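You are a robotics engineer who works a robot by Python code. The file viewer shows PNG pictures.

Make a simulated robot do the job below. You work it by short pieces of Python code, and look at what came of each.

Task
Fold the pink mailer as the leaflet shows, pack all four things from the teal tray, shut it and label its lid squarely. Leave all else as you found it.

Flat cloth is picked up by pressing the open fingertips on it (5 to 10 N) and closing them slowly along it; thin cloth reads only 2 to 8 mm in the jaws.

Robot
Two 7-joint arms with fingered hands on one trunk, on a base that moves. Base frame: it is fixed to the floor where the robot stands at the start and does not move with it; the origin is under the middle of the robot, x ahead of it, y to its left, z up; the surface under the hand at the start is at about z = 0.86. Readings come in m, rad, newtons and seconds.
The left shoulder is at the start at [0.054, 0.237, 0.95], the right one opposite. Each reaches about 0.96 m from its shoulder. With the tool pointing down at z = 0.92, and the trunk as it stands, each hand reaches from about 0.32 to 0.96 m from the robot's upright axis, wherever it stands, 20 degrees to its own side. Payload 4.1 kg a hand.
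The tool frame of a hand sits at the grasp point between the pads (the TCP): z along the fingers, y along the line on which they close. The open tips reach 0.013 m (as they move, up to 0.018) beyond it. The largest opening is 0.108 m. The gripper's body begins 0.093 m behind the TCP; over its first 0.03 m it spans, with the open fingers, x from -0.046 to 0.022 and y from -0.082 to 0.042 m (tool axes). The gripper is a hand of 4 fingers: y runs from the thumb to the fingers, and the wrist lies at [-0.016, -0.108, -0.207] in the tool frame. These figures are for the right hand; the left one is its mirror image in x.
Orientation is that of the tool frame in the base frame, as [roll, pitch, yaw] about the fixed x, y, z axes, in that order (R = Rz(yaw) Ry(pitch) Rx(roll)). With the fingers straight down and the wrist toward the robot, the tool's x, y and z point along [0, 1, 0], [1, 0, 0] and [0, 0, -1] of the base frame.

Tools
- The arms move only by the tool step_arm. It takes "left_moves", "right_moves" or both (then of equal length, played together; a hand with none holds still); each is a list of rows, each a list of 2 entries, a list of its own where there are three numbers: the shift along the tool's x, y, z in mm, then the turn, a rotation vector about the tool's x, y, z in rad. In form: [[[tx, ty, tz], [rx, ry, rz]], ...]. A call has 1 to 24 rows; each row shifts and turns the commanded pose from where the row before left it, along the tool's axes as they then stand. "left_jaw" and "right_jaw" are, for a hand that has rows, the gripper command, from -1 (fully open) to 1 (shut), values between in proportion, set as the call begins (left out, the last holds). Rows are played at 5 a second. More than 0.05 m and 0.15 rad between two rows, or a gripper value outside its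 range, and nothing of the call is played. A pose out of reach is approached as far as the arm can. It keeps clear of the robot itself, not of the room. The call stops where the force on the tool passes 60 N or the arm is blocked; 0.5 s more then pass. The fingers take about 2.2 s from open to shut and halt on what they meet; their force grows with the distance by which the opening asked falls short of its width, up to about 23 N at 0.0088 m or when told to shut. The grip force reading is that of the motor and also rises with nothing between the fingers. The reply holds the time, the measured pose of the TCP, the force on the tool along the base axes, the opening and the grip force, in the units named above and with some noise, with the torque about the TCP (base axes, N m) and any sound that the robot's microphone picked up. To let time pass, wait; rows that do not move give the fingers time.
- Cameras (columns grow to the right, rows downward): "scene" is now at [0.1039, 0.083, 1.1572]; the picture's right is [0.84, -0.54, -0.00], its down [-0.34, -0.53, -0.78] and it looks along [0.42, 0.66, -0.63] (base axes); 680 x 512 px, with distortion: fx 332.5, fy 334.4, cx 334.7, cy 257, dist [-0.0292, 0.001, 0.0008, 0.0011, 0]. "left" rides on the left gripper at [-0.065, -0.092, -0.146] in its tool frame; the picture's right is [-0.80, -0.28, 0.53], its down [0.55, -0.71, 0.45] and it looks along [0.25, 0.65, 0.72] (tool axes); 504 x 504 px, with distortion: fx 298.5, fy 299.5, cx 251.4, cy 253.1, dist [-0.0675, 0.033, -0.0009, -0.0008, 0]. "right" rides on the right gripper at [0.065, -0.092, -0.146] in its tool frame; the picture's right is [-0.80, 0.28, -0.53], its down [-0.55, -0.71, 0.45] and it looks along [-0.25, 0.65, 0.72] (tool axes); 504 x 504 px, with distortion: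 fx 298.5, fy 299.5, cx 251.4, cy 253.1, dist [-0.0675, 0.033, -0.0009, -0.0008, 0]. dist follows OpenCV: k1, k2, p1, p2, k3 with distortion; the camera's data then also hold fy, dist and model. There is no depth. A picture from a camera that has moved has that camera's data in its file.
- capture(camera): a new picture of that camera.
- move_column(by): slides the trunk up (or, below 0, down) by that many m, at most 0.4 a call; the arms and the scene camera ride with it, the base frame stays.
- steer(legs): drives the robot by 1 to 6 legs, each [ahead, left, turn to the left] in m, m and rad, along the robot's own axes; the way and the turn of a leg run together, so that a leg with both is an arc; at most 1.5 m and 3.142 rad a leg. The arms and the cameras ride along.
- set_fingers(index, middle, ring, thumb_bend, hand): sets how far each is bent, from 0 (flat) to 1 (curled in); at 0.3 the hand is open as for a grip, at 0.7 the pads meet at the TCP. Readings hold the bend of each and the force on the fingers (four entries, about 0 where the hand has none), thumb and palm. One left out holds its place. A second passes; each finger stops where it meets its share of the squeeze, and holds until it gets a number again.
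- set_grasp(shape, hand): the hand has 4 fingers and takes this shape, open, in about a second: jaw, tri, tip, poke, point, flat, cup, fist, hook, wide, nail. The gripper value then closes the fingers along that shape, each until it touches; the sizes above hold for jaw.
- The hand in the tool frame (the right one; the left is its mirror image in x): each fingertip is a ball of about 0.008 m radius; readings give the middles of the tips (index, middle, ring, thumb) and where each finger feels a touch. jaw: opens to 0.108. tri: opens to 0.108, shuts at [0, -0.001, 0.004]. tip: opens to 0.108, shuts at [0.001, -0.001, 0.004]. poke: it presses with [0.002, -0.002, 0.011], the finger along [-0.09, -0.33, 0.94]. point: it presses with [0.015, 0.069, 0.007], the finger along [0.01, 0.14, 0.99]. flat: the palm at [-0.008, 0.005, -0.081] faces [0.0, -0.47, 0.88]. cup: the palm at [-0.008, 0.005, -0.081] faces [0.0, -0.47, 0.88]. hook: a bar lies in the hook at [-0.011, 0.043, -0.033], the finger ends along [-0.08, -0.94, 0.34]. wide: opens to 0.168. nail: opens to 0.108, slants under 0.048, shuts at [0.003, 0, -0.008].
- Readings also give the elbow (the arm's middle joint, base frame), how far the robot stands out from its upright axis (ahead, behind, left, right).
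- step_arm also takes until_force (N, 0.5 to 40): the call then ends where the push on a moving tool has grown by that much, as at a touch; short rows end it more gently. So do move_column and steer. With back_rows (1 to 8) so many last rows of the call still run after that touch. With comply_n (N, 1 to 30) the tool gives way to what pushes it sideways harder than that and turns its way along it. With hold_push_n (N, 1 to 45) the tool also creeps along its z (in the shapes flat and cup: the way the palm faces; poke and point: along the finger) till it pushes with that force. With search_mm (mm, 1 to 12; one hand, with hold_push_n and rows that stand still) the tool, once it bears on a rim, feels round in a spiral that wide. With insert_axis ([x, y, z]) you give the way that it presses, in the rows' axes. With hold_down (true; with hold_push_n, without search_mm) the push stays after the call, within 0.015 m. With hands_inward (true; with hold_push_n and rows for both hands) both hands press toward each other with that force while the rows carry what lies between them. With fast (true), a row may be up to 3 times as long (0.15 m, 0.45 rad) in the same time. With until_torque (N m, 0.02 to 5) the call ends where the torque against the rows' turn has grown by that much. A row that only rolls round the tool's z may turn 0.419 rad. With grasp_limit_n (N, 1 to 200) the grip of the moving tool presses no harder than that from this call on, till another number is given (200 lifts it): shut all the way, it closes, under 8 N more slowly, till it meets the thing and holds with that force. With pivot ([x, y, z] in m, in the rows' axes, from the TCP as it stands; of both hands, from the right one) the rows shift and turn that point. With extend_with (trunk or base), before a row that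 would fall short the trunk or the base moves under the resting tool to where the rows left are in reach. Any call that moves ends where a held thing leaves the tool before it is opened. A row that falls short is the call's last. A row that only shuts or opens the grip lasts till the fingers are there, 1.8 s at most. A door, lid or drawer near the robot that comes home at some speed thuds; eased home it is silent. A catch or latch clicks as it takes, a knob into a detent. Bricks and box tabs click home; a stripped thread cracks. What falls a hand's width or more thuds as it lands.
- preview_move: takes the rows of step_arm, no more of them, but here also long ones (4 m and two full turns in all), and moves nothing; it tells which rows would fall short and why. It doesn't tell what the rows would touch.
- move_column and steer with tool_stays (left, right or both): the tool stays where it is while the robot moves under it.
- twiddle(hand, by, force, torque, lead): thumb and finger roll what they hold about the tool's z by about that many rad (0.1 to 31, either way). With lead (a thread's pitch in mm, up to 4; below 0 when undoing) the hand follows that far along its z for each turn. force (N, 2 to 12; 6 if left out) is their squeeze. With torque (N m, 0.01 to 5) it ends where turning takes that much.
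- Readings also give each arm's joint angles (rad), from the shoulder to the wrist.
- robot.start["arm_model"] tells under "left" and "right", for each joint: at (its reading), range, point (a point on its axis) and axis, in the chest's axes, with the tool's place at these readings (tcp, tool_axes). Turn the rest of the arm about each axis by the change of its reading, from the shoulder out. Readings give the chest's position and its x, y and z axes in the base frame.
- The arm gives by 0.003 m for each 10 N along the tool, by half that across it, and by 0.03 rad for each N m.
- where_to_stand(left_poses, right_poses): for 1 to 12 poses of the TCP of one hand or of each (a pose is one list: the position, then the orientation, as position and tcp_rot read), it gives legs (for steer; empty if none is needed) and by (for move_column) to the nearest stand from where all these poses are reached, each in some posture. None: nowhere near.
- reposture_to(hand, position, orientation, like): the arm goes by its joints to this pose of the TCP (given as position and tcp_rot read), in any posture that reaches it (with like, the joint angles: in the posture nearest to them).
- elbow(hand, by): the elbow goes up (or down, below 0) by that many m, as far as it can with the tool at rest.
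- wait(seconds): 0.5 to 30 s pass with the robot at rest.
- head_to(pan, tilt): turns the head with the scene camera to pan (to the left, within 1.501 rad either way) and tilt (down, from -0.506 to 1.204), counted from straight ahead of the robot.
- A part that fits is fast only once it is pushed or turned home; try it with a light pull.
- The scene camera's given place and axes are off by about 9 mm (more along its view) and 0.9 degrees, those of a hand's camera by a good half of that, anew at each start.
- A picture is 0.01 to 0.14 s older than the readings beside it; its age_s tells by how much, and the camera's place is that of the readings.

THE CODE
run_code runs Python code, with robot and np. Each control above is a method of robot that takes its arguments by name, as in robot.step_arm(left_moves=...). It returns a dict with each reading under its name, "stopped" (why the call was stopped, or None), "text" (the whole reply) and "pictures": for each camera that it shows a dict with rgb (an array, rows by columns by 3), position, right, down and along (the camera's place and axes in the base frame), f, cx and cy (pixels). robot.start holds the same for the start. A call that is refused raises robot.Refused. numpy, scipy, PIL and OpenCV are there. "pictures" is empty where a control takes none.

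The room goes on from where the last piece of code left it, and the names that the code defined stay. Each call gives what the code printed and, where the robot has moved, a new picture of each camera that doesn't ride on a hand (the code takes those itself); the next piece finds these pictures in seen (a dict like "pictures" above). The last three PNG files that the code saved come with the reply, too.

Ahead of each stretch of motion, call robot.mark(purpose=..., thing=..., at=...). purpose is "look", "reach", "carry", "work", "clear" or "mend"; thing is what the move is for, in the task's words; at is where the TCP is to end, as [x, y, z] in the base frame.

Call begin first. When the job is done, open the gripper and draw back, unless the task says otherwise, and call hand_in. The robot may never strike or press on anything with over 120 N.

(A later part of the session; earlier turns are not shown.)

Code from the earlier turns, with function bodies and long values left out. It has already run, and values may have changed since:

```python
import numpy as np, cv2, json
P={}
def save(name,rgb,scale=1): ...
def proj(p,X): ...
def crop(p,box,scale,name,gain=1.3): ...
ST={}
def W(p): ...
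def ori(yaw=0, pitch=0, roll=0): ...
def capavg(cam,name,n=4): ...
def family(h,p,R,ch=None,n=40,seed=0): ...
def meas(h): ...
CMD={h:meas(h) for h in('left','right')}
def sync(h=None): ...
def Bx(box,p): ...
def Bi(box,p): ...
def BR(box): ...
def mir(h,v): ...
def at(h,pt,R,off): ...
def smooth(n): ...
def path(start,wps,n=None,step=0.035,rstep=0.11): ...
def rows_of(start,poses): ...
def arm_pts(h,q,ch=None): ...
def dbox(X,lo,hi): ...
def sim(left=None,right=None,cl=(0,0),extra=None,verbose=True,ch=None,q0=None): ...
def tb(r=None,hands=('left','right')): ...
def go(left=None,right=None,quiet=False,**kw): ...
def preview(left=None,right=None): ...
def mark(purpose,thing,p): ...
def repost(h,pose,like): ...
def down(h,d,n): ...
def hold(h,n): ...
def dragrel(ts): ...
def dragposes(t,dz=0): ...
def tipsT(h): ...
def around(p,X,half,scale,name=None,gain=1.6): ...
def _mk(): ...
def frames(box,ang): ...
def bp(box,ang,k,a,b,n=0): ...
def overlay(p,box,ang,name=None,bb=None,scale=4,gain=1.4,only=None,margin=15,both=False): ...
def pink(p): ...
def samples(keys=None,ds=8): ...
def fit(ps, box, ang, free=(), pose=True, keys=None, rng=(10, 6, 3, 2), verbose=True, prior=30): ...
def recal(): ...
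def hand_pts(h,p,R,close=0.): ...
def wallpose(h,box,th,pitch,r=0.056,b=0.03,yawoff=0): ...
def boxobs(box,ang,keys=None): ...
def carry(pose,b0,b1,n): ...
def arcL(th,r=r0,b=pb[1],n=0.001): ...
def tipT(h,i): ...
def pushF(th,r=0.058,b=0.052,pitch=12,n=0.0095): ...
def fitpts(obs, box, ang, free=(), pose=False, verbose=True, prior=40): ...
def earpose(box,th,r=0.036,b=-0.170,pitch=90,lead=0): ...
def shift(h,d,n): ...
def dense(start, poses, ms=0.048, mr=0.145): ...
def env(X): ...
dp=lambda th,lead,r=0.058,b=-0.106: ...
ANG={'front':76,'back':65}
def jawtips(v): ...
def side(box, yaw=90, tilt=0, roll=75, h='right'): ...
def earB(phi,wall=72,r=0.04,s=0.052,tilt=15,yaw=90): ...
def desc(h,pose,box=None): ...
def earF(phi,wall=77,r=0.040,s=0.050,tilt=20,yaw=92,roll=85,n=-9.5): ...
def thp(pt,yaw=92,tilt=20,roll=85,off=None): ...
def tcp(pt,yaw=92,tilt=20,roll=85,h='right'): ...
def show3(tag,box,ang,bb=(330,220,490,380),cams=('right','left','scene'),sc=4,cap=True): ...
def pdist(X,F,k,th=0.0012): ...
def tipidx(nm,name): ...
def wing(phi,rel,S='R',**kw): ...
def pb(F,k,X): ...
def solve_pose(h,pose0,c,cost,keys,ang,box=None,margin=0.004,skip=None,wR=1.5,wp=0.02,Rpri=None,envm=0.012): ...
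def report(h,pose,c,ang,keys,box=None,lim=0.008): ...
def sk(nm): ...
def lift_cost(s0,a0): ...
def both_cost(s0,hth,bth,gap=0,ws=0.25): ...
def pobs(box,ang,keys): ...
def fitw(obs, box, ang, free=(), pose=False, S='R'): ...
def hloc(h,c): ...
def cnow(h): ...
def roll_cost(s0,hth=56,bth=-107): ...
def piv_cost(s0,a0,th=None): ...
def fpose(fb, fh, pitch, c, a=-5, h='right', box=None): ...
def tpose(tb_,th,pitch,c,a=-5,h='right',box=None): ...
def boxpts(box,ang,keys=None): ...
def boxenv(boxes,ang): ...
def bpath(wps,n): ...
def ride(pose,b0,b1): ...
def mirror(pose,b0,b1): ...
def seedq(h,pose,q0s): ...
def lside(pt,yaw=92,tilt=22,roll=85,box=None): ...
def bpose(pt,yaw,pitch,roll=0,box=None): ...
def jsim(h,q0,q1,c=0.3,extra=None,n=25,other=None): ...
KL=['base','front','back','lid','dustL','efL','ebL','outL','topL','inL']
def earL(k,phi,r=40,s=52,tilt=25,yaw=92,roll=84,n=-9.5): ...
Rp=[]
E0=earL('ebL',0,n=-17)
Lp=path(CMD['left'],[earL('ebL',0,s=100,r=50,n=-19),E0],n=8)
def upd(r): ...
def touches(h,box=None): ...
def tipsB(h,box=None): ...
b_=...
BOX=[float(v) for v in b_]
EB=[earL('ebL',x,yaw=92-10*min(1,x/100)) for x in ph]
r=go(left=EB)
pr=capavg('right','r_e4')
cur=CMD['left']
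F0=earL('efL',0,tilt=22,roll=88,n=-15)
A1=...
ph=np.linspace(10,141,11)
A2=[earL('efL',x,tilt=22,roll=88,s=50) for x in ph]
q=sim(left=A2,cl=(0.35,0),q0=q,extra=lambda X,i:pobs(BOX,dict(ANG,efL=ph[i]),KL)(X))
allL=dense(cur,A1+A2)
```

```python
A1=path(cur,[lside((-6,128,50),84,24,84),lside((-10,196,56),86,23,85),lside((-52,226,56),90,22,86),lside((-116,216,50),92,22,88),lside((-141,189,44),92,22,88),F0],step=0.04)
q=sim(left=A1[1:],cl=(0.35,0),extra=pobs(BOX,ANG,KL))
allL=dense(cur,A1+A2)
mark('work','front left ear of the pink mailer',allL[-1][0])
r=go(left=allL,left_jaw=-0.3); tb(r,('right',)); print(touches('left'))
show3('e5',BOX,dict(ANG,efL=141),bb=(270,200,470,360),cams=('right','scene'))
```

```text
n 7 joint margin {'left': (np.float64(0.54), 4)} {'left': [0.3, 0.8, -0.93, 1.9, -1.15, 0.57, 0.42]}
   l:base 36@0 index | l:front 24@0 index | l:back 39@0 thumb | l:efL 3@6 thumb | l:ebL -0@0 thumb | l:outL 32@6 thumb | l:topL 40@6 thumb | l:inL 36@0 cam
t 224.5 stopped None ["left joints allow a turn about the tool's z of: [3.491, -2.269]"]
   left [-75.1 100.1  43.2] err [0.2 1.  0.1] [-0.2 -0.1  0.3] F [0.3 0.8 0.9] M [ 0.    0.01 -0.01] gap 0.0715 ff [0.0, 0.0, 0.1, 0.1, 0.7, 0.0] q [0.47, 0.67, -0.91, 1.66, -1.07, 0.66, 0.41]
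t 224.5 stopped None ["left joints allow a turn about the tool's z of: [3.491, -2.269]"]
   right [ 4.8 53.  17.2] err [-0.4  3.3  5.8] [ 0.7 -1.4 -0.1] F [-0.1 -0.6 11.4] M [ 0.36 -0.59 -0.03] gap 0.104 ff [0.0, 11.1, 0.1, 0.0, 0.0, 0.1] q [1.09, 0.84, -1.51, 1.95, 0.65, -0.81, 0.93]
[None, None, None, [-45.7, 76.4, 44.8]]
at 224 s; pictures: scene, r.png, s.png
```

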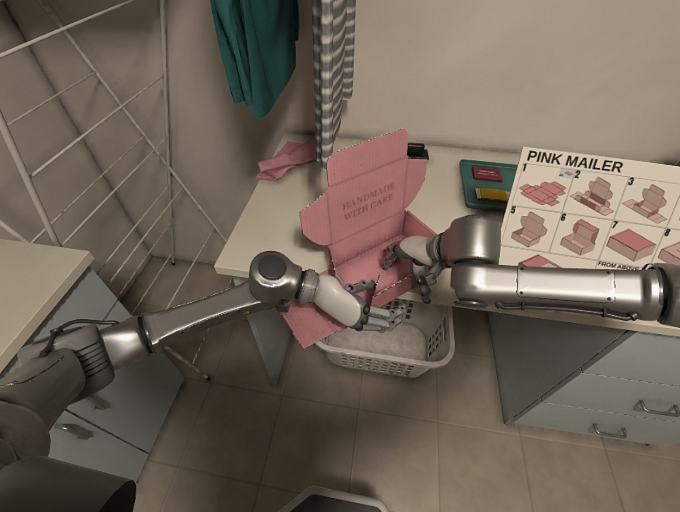

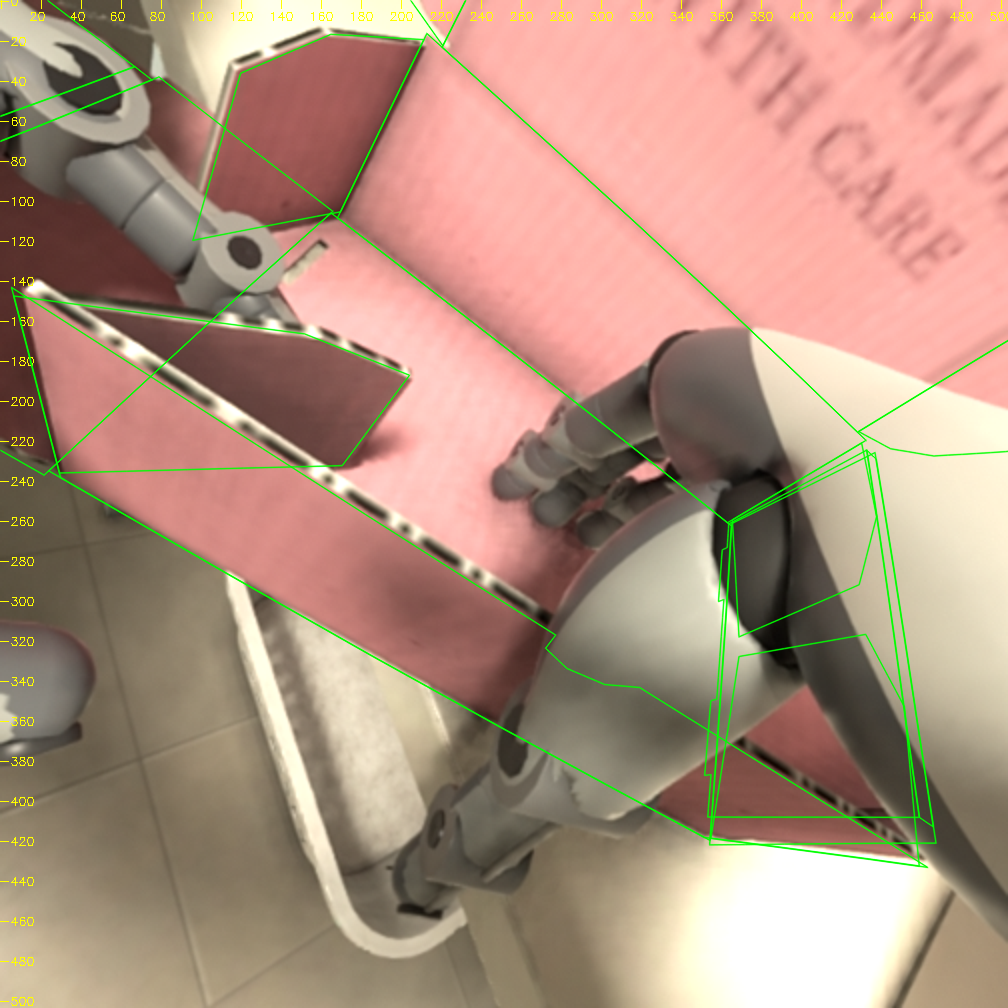

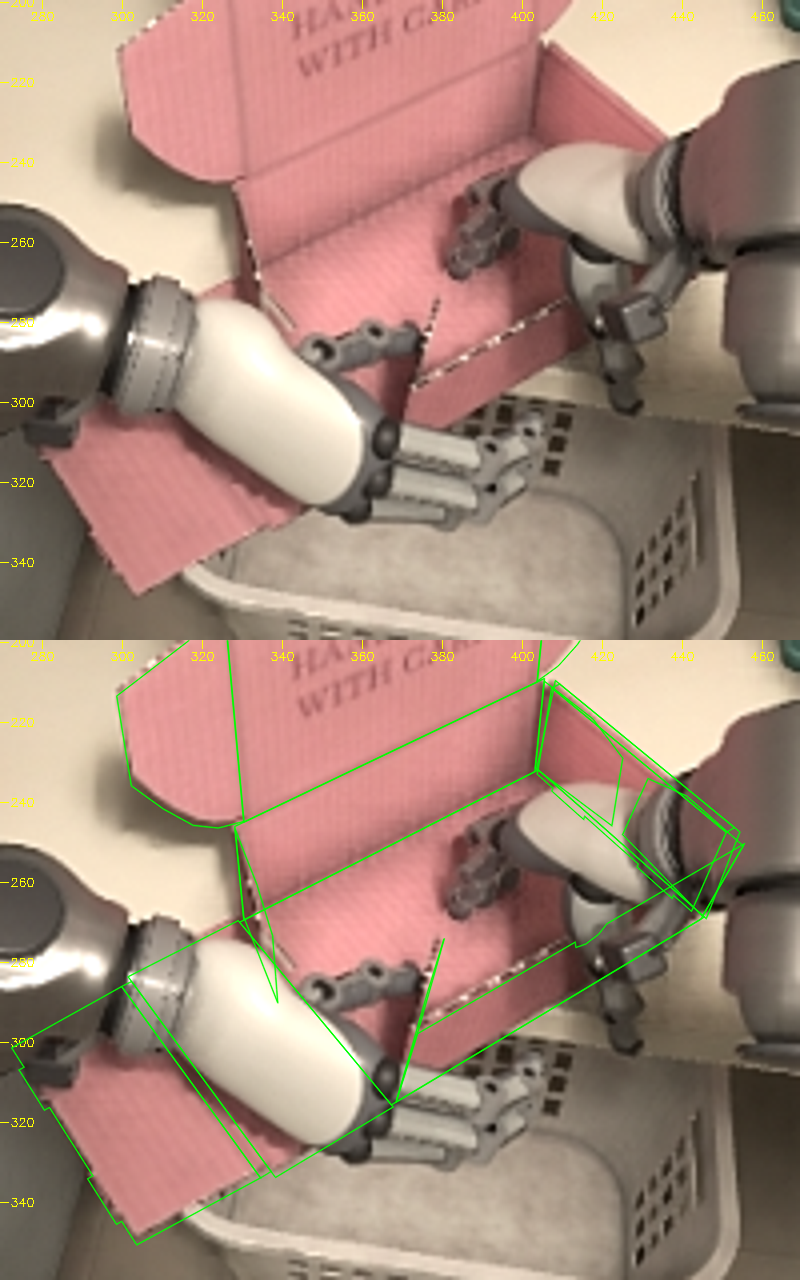

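```python
b_,a_=fit([P['s_e5'],P['r_e5']],BOX,ANG,free=('back','front'),keys=['lid','tuck','dustR','dustL','inL','outL','front'])
BOX=[float(v) for v in b_]; ANG.update(back=float(a_['back']),front=float(a_['front']),efL=74)
cL=0.5
def wl(phi,rel): return wing(phi,rel,'L',ebL=max(73,min(phi,90)),efL=max(74,min(phi,90)))
def wposeL(phi,rel,pitch,s0,a0=-6,c=cL,off=9.3):
    A=wl(phi,rel); R=BR(BOX)@ori(-90,pitch); tip=np.array([0,0.0615-0.0535*c,0.004])
    p=bp(BOX,A,'inL',a0,198+s0,-off)-R@tip
    # back off along the wall's normal until nothing cuts into it
    F=frames(BOX,A); L,rad,nm=hloc('left',c); n=F['inL'][0][:,2]
    for k in range(60):
        X=p+L@R.T; Lc=pb(F,'inL',X); m=(Lc[:,1]<272+6)&(Lc[:,1]>198)&np.isin(nm,['index','middle','ring'])
        if (Lc[m,2]+rad[m]*1000).max()<=0.5: break
        p=p-n*0.0005
    return (p,R),A
seq=[(0,0,86,50),(14,8,86,50),(28,12,85,48),(42,14,84,46),(56,14,82,45),(69,14,80,44),(80,14,77,43),(89,16,74,42),(91,32,67,42),(91,48,60,42),(91,63,53,41),(91,78,46,41),(91,92,39,40),(91,104,33,40)]
WL=[]
for ph_,rel,pi_,s0 in seq:
    po,A=wposeL(ph_,rel,pi_,s0); WL.append(po); print(ph_,rel,report('left',po,cL,A,KL,lim=0.009))
cur=CMD['left']; L0=(WL[0][0]+np.array([0,0,-0.007]),WL[0][1])
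B1=path(cur,[lside((-78,150,58),92,22,84),lside((-55,240,68),92,18,66),lside((-28,314,32),91,12,42),lside((-12,324,-45),90,7,18),lside((-6,300,-70),90,4,4),L0],step=0.042,rstep=0.13)
for x in B1: print(report('left',x,0.45,wl(0,0),KL,lim=0.015))
allL=dense(cur,B1+WL[1:]); print(len(B1),len(allL))
q=sim(left=allL,cl=(0.5,0))
```

```text
fit box [0.0461, 0.0945, 43.3951] {'back': np.float64(84.2), 'front': np.float64(83.9)} n [121, 49] med 0.45 {'back': 0, 'front': 60}
0 0 p [ -6.  254.4 -55.7] z [ 0.   -1.   -0.07] y [ 0.   -0.07  1.  ] th [ -3. 254. -91.] ix [-15. 248. -22.] | inL/index-4 7, inL/middle-4 1, inL/ring-3 -1
14 8 p [ -6.  252.5  -5. ] z [ 0.   -1.   -0.07] y [ 0.   -0.07  1.  ] th [ -2. 252. -40.] ix [-15. 246.  29.] | inL/index 2, inL/middle-3 -0, inL/ring-2 -1
28 12 p [ -6.  237.9  29.3] z [ 0.   -1.   -0.09] y [ 0.   -0.09  1.  ] th [ -2. 238.  -6.] ix [-15. 231.  63.] | inL/index -0, inL/middle -1, inL/ring 2
42 14 p [ -6.  217.5  54.9] z [ 0.   -0.99 -0.1 ] y [ 0.   -0.1   0.99] th [ -2. 219.  20.] ix [-15. 210.  89.] | inL/index -0, inL/middle -1, inL/ring 3
56 14 p [ -6.  194.3  74.2] z [ 0.   -0.99 -0.14] y [ 0.   -0.14  0.99] th [ -3. 197.  39.] ix [-15. 186. 108.] | inL/index -0, inL/middle -1, inL/ring 3
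69 14 p [ -6.  169.5  86.3] z [ 0.   -0.98 -0.17] y [ 0.   -0.17  0.98] th [ -2. 173.  51.] ix [-15. 160. 120.] | inL/index -0, inL/middle -0, inL/ring 3
80 14 p [ -6.  147.9  91.9] z [ 0.   -0.97 -0.22] y [ 0.   -0.22  0.97] th [ -3. 153.  57.] ix [-15. 136. 125.] | inL/index -0, inL/middle -0, inL/ring 4
89 16 p [ -6.  128.6  93.1] z [ 0.   -0.96 -0.28] y [ 0.   -0.28  0.96] th [ -3. 136.  59.] ix [-15. 115. 125.] | outL/thumb 8, inL/index -0, inL/middle -0, inL/ring 4
91 32 p [ -6.  115.5  92.1] z [ 0.   -0.92 -0.39] y [ 0.   -0.39  0.92] th [ -2. 127.  59.] ix [-15.  98. 122.] | efL/thumb 5, ebL/thumb 8, outL/thumb 1, inL/index -0, inL/middle -0, inL/ring 4
91 48 p [ -6.  107.7  88.4] z [ 0.   -0.87 -0.5 ] y [ 0.   -0.5   0.87] th [ -2. 123.  57.] ix [-15.  87. 116.] | efL/thumb 2, ebL/thumb 5, outL/thumb -3, inL/index -0, inL/middle -0, inL/ring 3
91 63 p [ -6.  103.   82.5] z [ 0.  -0.8 -0.6] y [ 0.  -0.6  0.8] th [ -3. 122.  53.] ix [-15.  79. 108.] | efL/thumb 1, ebL/thumb 4, outL/thumb -4, inL/index -1, inL/middle -0, inL/ring 3
91 78 p [-6.  99.6 75.7] z [ 0.   -0.72 -0.69] y [ 0.   -0.69  0.72] th [ -2. 122.  49.] ix [-15.  73.  98.] | efL/thumb 0, ebL/thumb 4, outL/thumb -4, inL/index -1, inL/middle -0, inL/ring 3
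91 92 p [-6.  99.5 68.9] z [ 0.   -0.63 -0.78] y [ 0.   -0.78  0.63] th [ -3. 125.  45.] ix [-15.  70.  87.] | efL/thumb 3, ebL/thumb 6, outL/thumb -1, inL/index -1, inL/middle -0, inL/ring 3
91 104 p [ -6.  100.3  63. ] z [ 0.   -0.54 -0.84] y [ 0.   -0.84  0.54] th [ -2. 128.  42.] ix [-15.  69.  78.] | efL/thumb 6, ebL/thumb 8, outL/thumb 2, inL/index -1, inL/middle -0, inL/ring 2
p [-83.3 109.5  49.3] z [-0.03 -0.93 -0.37] y [-1.    0.01  0.05] th [-46. 105.  50.] ix [-121.  110.   41.] | efL/thumb-3 -10
p [-80.  138.   55.9] z [-0.03 -0.93 -0.37] y [-1.    0.    0.08] th [-42. 134.  55.] ix [-118.  138.   49.] | efL/thumb -1
p [-73.8 170.6  61.1] z [-0.03 -0.93 -0.36] y [-0.99 -0.03  0.16] th [-36. 168.  58.] ix [-112.  169.   57.] | 
p [-64.7 207.2  65.8] z [-0.04 -0.94 -0.34] y [-0.96 -0.06  0.27] th [-28. 206.  58.] ix [-103.  204.   66.] | 
p [-54.7 240.9  68. ] z [-0.03 -0.95 -0.31] y [-0.92 -0.09  0.39] th [-19. 241.  56.] ix [-92. 236.  73.] | 
p [-45.  271.6  62.2] z [-0.03 -0.96 -0.27] y [-0.85 -0.12  0.51] th [-11. 273.  45.] ix [-81. 266.  73.] | 
p [-35.6 299.   48.3] z [-0.03 -0.97 -0.24] y [-0.77 -0.13  0.63] th [ -4. 301.  27.] ix [-70. 292.  64.] | 
p [-27.7 314.3  31.3] z [-0.02 -0.98 -0.21] y [-0.67 -0.14  0.73] th [  0. 317.   6.] ix [-59. 306.  52.] | 
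p [-21.  320.5   7. ] z [-0.02 -0.98 -0.18] y [-0.55 -0.14  0.82] th [  3. 323. -22.] ix [-49. 312.  32.] | 
p [-15.4 324.  -22.2] z [-0.01 -0.99 -0.15] y [-0.43 -0.13  0.89] th [  4. 326. -54.] ix [-40. 316.   7.] | 
p [-12.  324.  -44.8] z [-0.   -0.99 -0.12] y [-0.31 -0.12  0.94] th [  3. 326. -79.] ix [-32. 316. -13.] | 
p [ -9.5 316.7 -61. ] z [-0.  -1.  -0.1] y [-0.19 -0.09  0.98] th [  2. 318. -97.] ix [-26. 309. -27.] | 
p [ -6.6 302.9 -69.7] z [-0.   -1.   -0.07] y [-0.09 -0.07  0.99] th [   1.  303. -107.] ix [-19. 296. -34.] | 
p [ -5.3 281.4 -68.2] z [ 0.   -1.   -0.07] y [-0.03 -0.07  1.  ] th [  -0.  282. -106.] ix [-16. 275. -32.] | 
p [ -6.  254.4 -62.7] z [ 0.   -1.   -0.07] y [ 0.   -0.07  1.  ] th [  -2.  255. -100.] ix [-15. 248. -26.] | inL/index-4 12, inL/middle-5 6, inL/ring-3 4
15 32
  n 32 joint margin {'left': (np.float64(0.45), 31)} {'left': [0.44, 0.77, -0.98, 2.06, 0.07, -0.49, 0.76]}
at 224 s; pictures: none, as the robot has not moved
```

```python
seq=[(0,0,86,50),(14,8,86,50),(28,12,85,48),(42,14,83,46),(56,14,80,45),(69,14,77,44),(80,14,73,43),(89,16,67,42),(91,32,59.5,42),(91,48,52,42),(91,63,45,41),(91,78,39,41),(91,92,35,40),(91,105,33,40)]
WL=[]
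for ph_,rel,pi_,s0 in seq:
    po,A=wposeL(ph_,rel,pi_,s0); WL.append(po)
    if ph_>85: print(ph_,rel,report('left',po,cL,A,KL,lim=0.007))
L1=dense(cur,B1+WL[1:5],ms=0.049); print(len(L1))
mark('work','left side wall of the pink mailer',WL[-1][0])
r=go(left=L1,left_jaw=0.0); tb(r,('right',)); print(touches('left'),cnow('left'))
show3('w12',BOX,wl(56,14),bb=(270,200,470,360),cams=('right','scene'))
```

```text
89 16 p [ -6.  132.4  95. ] z [ 0.   -0.92 -0.39] y [ 0.   -0.39  0.92] th [ -3. 144.  62.] ix [-15. 115. 125.] | inL/index -0, inL/middle -0, inL/ring 4
91 32 p [ -6.  119.3  94.6] z [ 0.   -0.86 -0.51] y [ 0.   -0.51  0.86] th [ -2. 135.  63.] ix [-15.  98. 122.] | inL/index -0, inL/middle -0, inL/ring 4
91 48 p [ -6.  111.4  91.5] z [ 0.   -0.79 -0.62] y [ 0.   -0.62  0.79] th [ -2. 131.  62.] ix [-15.  87. 116.] | outL/thumb 5, inL/index -0, inL/middle -0, inL/ring 4
91 63 p [ -6.  106.3  86.1] z [ 0.   -0.71 -0.71] y [ 0.   -0.71  0.71] th [ -3. 129.  60.] ix [-15.  79. 108.] | outL/thumb 4, inL/index -0, inL/middle -0, inL/ring 3
91 78 p [ -6.  102.1  79.2] z [ 0.   -0.63 -0.78] y [ 0.   -0.78  0.63] th [ -2. 128.  55.] ix [-15.  73.  98.] | efL/thumb 6, outL/thumb 2, inL/index -1, inL/middle -0, inL/ring 3
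91 92 p [ -6.  100.8  71. ] z [ 0.   -0.57 -0.82] y [ 0.   -0.82  0.57] th [ -3. 128.  49.] ix [-15.  70.  87.] | efL/thumb 6, outL/thumb 2, inL/index -1, inL/middle -0, inL/ring 3
91 105 p [ -6.  100.3  62.2] z [ 0.   -0.54 -0.84] y [ 0.   -0.84  0.54] th [ -3. 128.  41.] ix [-15.  69.  78.] | efL/thumb 6, outL/thumb 2, inL/index -1, inL/middle -0, inL/ring 2
22
t 229.4 stopped None ["left joints allow a turn about the tool's z of: [3.665, -1.222]"]
   left [-91.8 232.5  73. ] err [ 0.8  0.1 -1.5] [0.  0.  0.3] F [-1.8  1.4 -0.4] M [-0.02 -0.01  0.02] gap 0.0544 ff [0.0, 1.5, 0.1, 0.1, 0.0, 0.0] q [-0.12, 0.44, -0.52, 1.77, -0.1, 0.66, 0.47]
t 229.4 stopped None ["left joints allow a turn about the tool's z of: [3.665, -1.222]"]
   right [ 5.  53.1 17.1] err [-0.2  3.4  5.7] [ 0.7 -1.4 -0.3] F [ 1.8 -0.6  9.5] M [ 0.37 -0.56 -0.08] gap 0.104 ff [0.1, 10.3, 0.0, 0.0, 0.0, 0.0] q [1.09, 0.84, -1.51, 1.95, 0.65, -0.8, 0.93]
[None, [5.1, 176.0, 102.9], None, None] (0.47169811320754723, 0.5148148148148148, 0.5055555555555555, 0.48076923076923084)
at 229 s; pictures: scene, r.png, s.png
```

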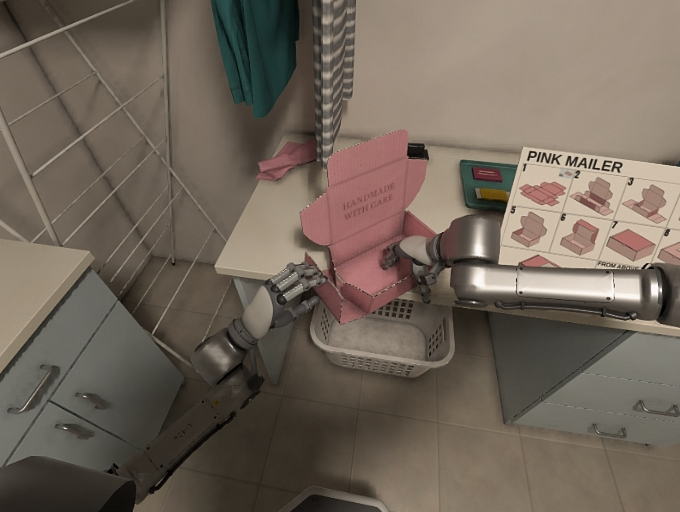

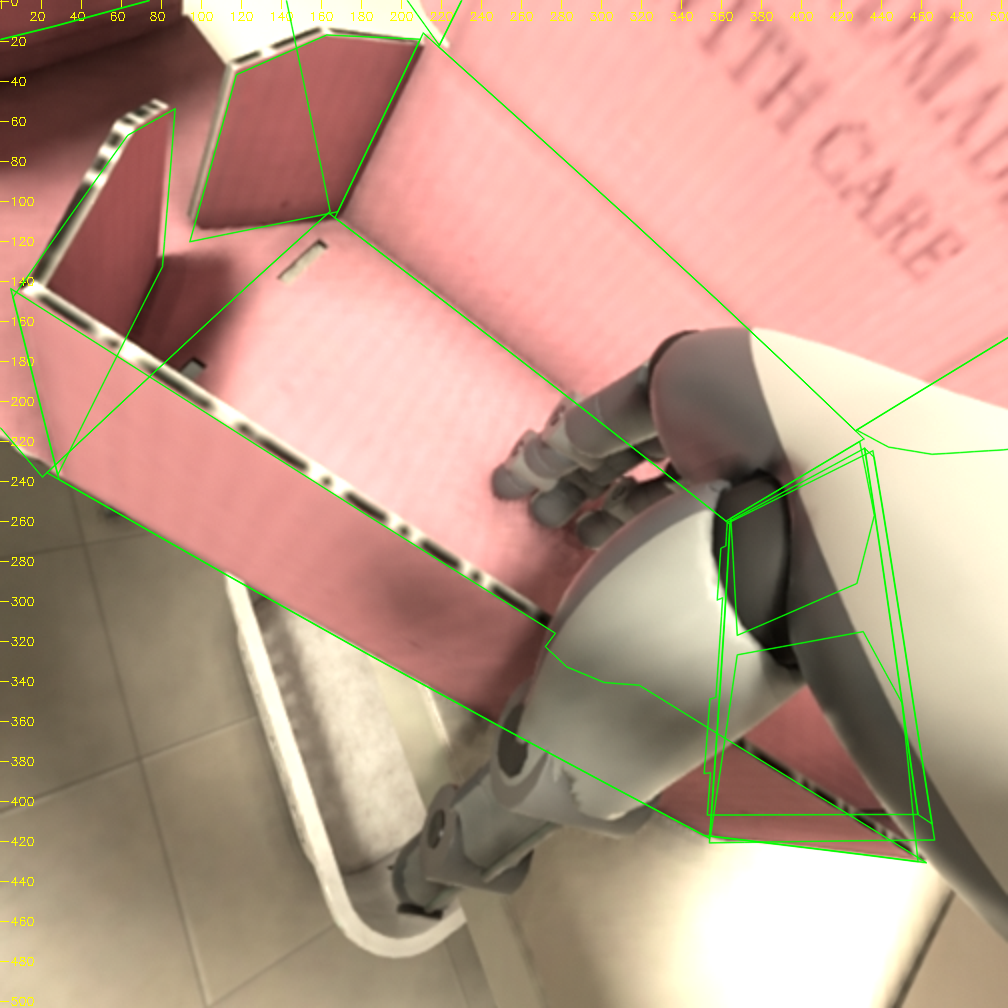

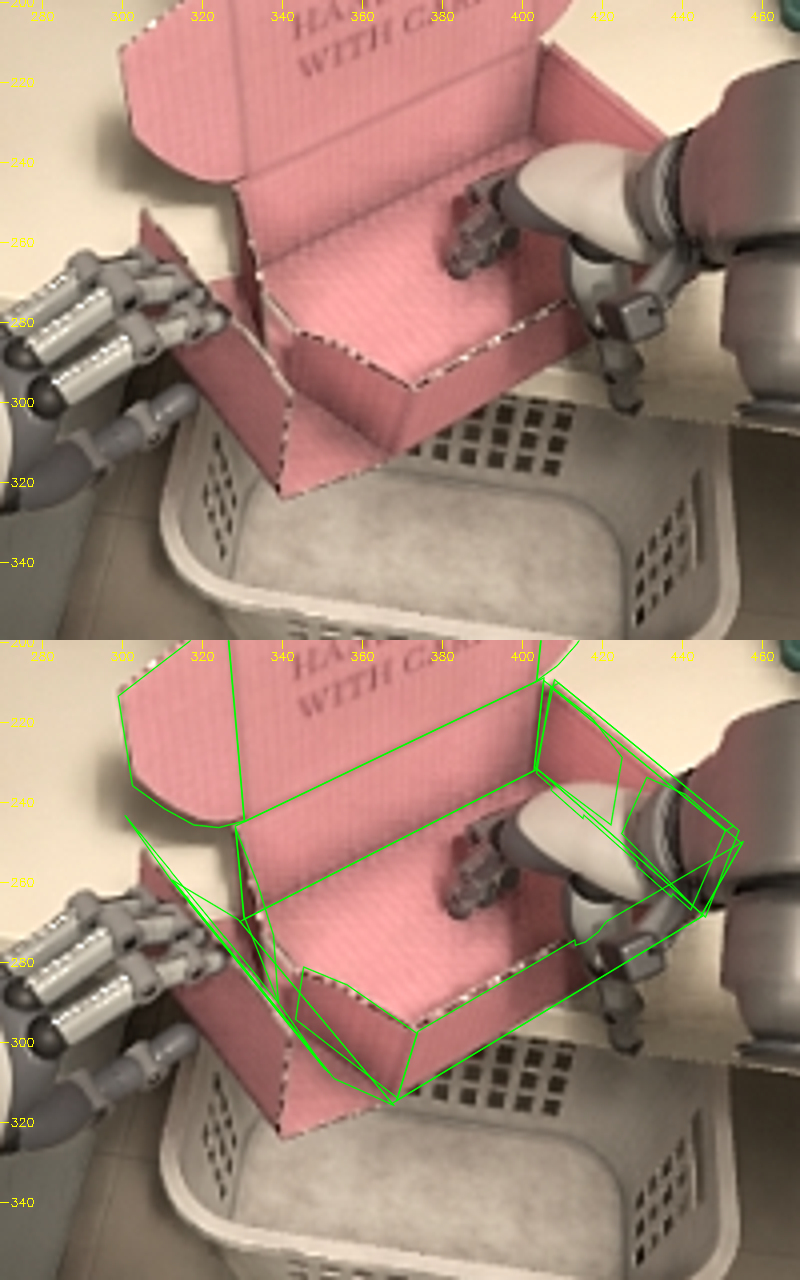

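```python
pl=capavg('left','l_w12')
ob=[('s_w12','outL',(-76,191.5),(339.5,324)),('s_w12','inL',(-69,269),(342,298)),('s_w12','inL',(69,269),(305.3,251.5)),
    ('r_w12','efL',(-131,184),(80,51)),('r_w12','efL',(-77.5,184),(80.5,127)),('r_w12','ebL',(77.5,184),(96,112)),('r_w12','ebL',(131,184),(116,33))]
b2,a2=fitw(ob,BOX,wl(28,70),free=('outL','rel','efL','ebL','front','back'),S='L')
for k in('efL','ebL'):
    sg=1 if k=='ebL' else -1; x=bp(BOX,a2,k,sg*77.5,184); print(k,np.round(Bi(BOX,x)*1000,1),np.round(pb(frames(BOX,a2),'outL',x),1))
print(report('left',meas('left'),0.5,a2,KL,lim=0.03))
overlay(pl,BOX,a2,'l',scale=2,bb=(0,0,504,504)); overlay(P['s_w12'],BOX,a2,'s',scale=7,bb=(290,240,390,335),both=True)
```

```text
fitw [0.0461, 0.0945, 43.3951] {'front': 80.5, 'back': 82.9, 'ebR': 90.0, 'efR': 90.0, 'outR': 90.0, 'topR': 90.0, 'inR': 90.0, 'ebL': 71.6, 'efL': 73.7, 'outL': 23.4, 'topL': 37.3, 'inL': 37.3} res [1.7, 0.4, 0.7, 0.4, -0.5, 0.2, 1.4, -2.5, -0.6, 1.1, -3.1, 4.2, 1.3, -2.2]
efL [ -8.3 133.3  15.1] [ -8.3 137.5   6.3]
ebL [  8.5 135.7  12.2] [  8.5 138.6   2.7]
p [ -5.4 195.   73. ] z [ 0.   -0.98 -0.17] y [ 0.   -0.17  0.98] th [ -2. 199.  38.] ix [-14. 185. 106.] | outL/thumb 5, topL/thumb 0, inL/index -3, inL/middle -3, inL/ring 1, inL/thumb 0
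at 229 s; pictures: l.png, s.png
```

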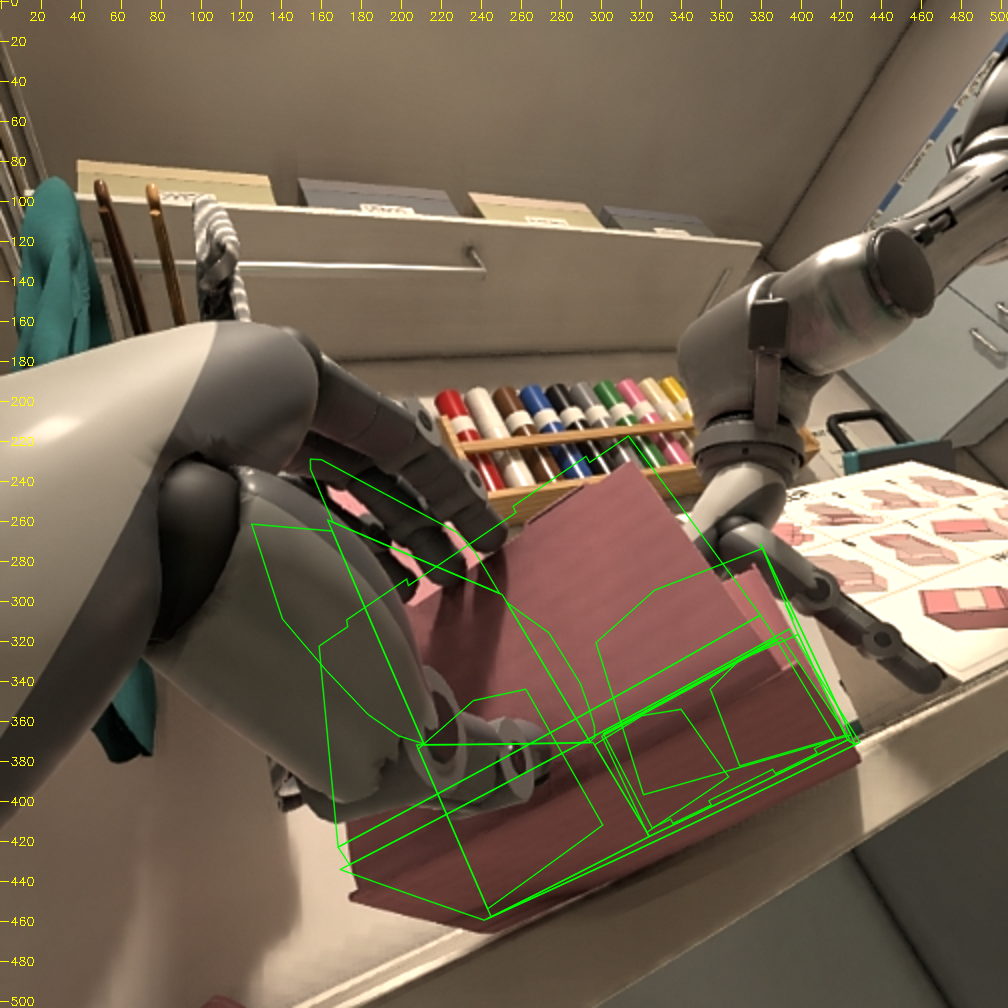

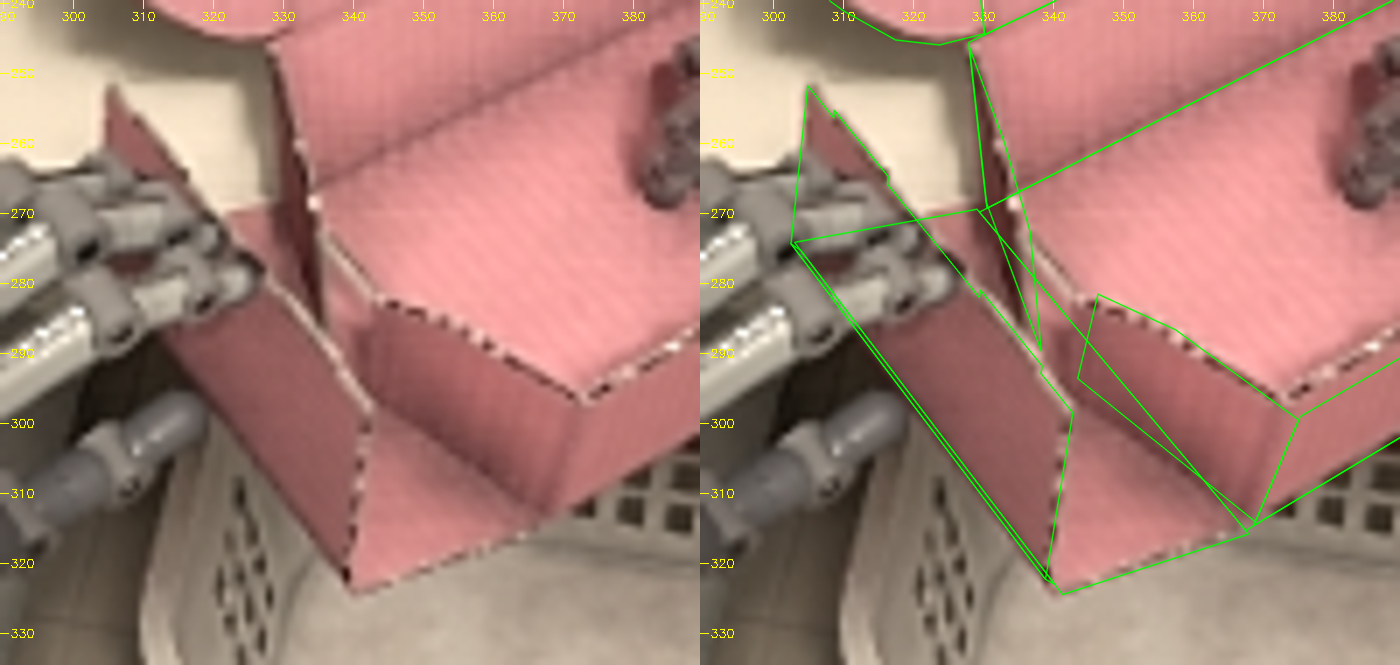

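```python
def drawtips(p,h,bb,sc,gain=1.4,name=None,im=None):
    if im is None: im=crop(p,bb,sc,None,gain)
    for t in tipsT(h):
        w=W(t); u=(proj(p,w[None])[0]-np.array(bb[:2])+0.5)*sc; d=(w-p['position'])@p['along']
        cv2.circle(im,tuple(int(round(v)) for v in u),int(sc*p['f']*0.008/d),(0,255,0),1,cv2.LINE_AA)
    if name: save(name,im)
    return im
ps=capavg('scene','s_w12b',8)
drawtips(ps,'left',(280,250,345,320),12,name='s')
drawtips(P['l_w12'],'left',(170,230,300,410),5,name='l')
print(touches('left'),tipsB('left'))
```

```text
[None, [5.1, 176.0, 102.9], None, None] [[-13.8, 185.3, 107.8], [4.2, 185.3, 106.0], [21.8, 189.1, 107.2], [-2.1, 198.2, 37.0]]
at 229 s; pictures: s.png, l.png
```

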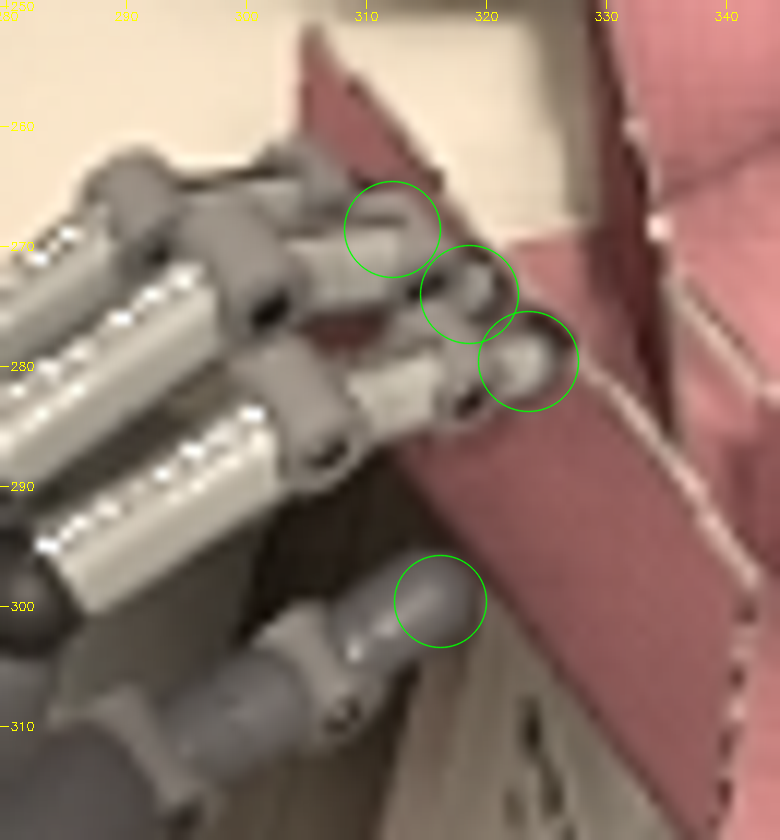

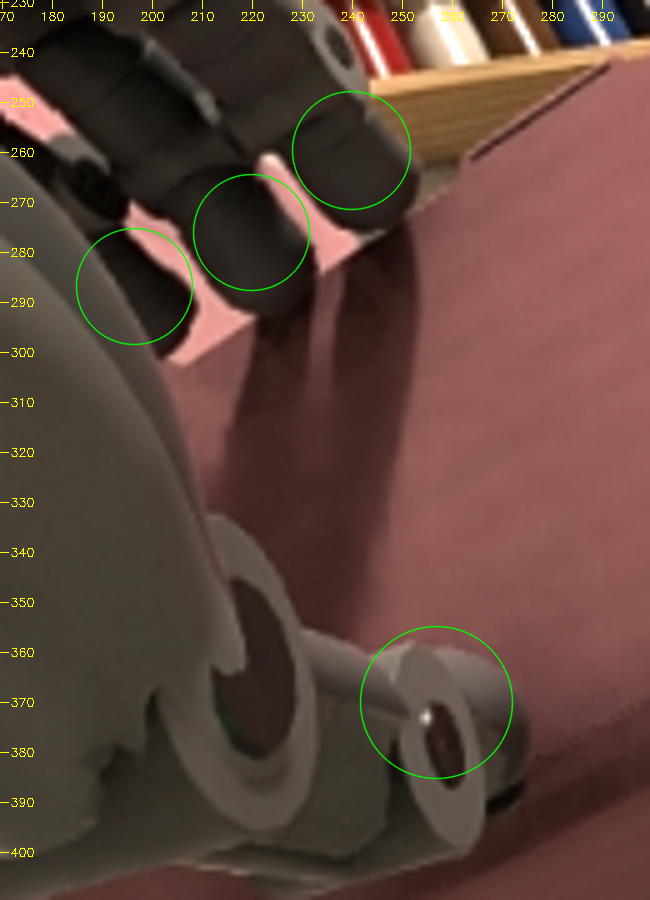

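```python
def thL(b,h,pitch,a=-3,c=0.49):
    R=BR(BOX)@ori(-90,pitch); return at('left',Bx(BOX,np.array([a,b,h])/1000),R,np.array([-0.0035,-0.061+0.052*c,0.003]))
def tharc(phi,rad=66,off=10):
    f=np.radians(phi); return 116.5+rad*np.cos(f)+off*np.sin(f),1+rad*np.sin(f)-off*np.cos(f)
J1=[thL(200,29,84),thL(194,18,90),thL(184,14,95)]
J2=[thL(*tharc(f),pitch) for f,pitch in((22,95),(25,94),(28,93),(31,92),(34,90.5),(37,89),(40,87.5),(43,86),(46,84))]
for x in J1: print(report('left',x,0.5,wl(23.4,75),KL,lim=0.006))
for x,f in zip(J2,range(22,47,3)): print(f,report('left',x,0.5,wl(f,75-(f-22)*0.5),KL,lim=0.006))
mark('mend','left side wall of the pink mailer (stuck on the ears)',J2[-1][0])
r=go(left=J1); print(touches('left'))
r=go(left=J2,until_force=4.0); tb(r,('right',)); print(touches('left'),tipsB('left'))
show3('w13',BOX,wl(46,62),bb=(270,200,470,360),cams=('right','scene'))
```

```text
p [ -6.5 199.3  64.6] z [ 0.   -0.99 -0.1 ] y [ 0.   -0.1   0.99] th [ -3. 200.  30.] ix [-15. 192.  99.] | outL/thumb 5, topL/thumb 4, inL/index 3, inL/middle 3, inL/thumb 4
p [ -6.5 197.   53.5] z [ 0. -1. -0.] y [ 0. -0.  1.] th [ -3. 194.  19.] ix [-15. 193.  88.] | outL/thumb 5, topL/thumb 5, inL/index 2, inL/middle 2
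p [ -6.5 190.1  49.1] z [ 0.   -1.    0.09] y [-0.    0.09  1.  ] th [ -3. 185.  14.] ix [-15. 189.  84.] | outL/thumb 4, inL/index -2, inL/middle -2, inL/ring 2
22 p [ -6.5 187.5  51.6] z [ 0.   -1.    0.09] y [-0.    0.09  1.  ] th [ -3. 182.  17.] ix [-15. 187.  86.] | outL/thumb -0, topL/thumb 3, inL/index -6, inL/middle -6, inL/ring -2
25 p [ -6.5 186.   55.1] z [ 0.   -1.    0.07] y [-0.    0.07  1.  ] th [ -3. 181.  20.] ix [-15. 184.  90.] | outL/thumb -0, topL/thumb 3, inL/index -5, inL/middle -5, inL/ring -1
28 p [ -6.5 184.3  58.5] z [ 0.   -1.    0.05] y [-0.    0.05  1.  ] th [ -3. 180.  24.] ix [-16. 182.  93.] | outL/thumb -0, topL/thumb 3, inL/index -4, inL/middle -4, inL/ring -0
31 p [ -6.5 182.5  61.8] z [ 0.   -1.    0.03] y [-0.    0.03  1.  ] th [ -3. 179.  27.] ix [-16. 180.  96.] | outL/thumb -0, topL/thumb 3, inL/index -3, inL/middle -3, inL/ring 1
34 p [ -6.5 180.1  65.1] z [ 0.   -1.    0.01] y [-0.    0.01  1.  ] th [ -3. 177.  30.] ix [-15. 176. 100.] | outL/thumb -0, topL/thumb 3, inL/index -3, inL/middle -3, inL/ring 1
37 p [ -6.5 177.6  68.3] z [ 0.   -1.   -0.02] y [ 0.   -0.02  1.  ] th [ -3. 176.  33.] ix [-15. 173. 103.] | outL/thumb -0, topL/thumb 3, inL/index -2, inL/middle -2, inL/ring 2
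40 p [ -6.5 174.9  71.4] z [ 0.   -1.   -0.04] y [ 0.   -0.04  1.  ] th [ -3. 174.  36.] ix [-16. 169. 106.] | outL/thumb -0, topL/thumb 3, inL/index -2, inL/middle -2, inL/ring 2
43 p [ -6.5 172.1  74.3] z [ 0.   -1.   -0.07] y [ 0.   -0.07  1.  ] th [ -3. 172.  39.] ix [-15. 166. 108.] | outL/thumb -0, topL/thumb 3, inL/index -2, inL/middle -1, inL/ring 2
46 p [ -6.5 168.8  77.2] z [ 0.   -0.99 -0.1 ] y [ 0.   -0.1   0.99] th [ -3. 170.  42.] ix [-16. 161. 111.] | outL/thumb -0, topL/thumb 3, inL/index -2, inL/middle -2, inL/ring 2
t 230.6 stopped None ["left joints allow a turn about the tool's z of: [3.665, -1.396]"]
   left [-89.8 229.4  48.9] err [-0.6  1.3 -0.2] [-0.3  0.1  0.1] F [-1.4  2.3  0.1] M [-0.02 -0.08 -0.01] gap 0.0554 ff [0.1, 1.9, 0.1, 0.0, 0.4, 0.1] q [-0.05, 0.32, -0.54, 1.47, -0.01, 1.08, 0.36]
[None, [3.0, 181.9, 85.2], None, None]
t 232.2 stopped stopped in row 6 (left hand): the force on the tool changed by as much as was asked; the commanded pose now lies on the row's line, as far along as the tool got ["left joints allow a turn about the tool's z of: [3.665, -1.396]", "stopped in row 6 (left hand): the force on the tool changed by as much as was asked; the commanded pose now lies on the row's line, as far along as the tool got"]
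   left [-84.1 224.2  59.5] err [ -9.4  11.5 -17.7] [-6.  -5.5  0.3] F [-1.4  1.3 -1.4] M [-0.04 -0.06  0.  ] gap 0.0472 ff [0.0, 1.5, 0.1, 0.0, 2.9, 0.0] q [-0.06, 0.33, -0.54, 1.54, -0.03, 0.98, 0.38]
t 232.2 stopped stopped in row 6 (left hand): the force on the tool changed by as much as was asked; the commanded pose now lies on the row's line, as far along as the tool got ["left joints allow a turn about the tool's z of: [3.665, -1.396]", "stopped in row 6 (left hand): the force on the tool changed by as much as was asked; the commanded pose now lies on the row's line, as far along as the tool got"]
   right [ 6.5 52.5 19.3] err [1.3 2.8 7.9] [ 1.1 -2.1 -0.4] F [ 0.9 -1.3  5.6] M [ 0.22 -0.29 -0.13] gap 0.104 ff [0.0, 5.5, 0.0, 0.0, 0.0, 0.1] q [1.08, 0.85, -1.5, 1.95, 0.63, -0.8, 0.94]
[None, [2.4, 171.9, 89.7], None, [-3.2, 176.4, 33.9]] [[-14.0, 180.8, 88.8], [4.4, 180.9, 89.7], [21.4, 184.3, 86.4], [-2.0, 178.9, 27.5]]
at 232 s; pictures: scene, r.png, s.png
```

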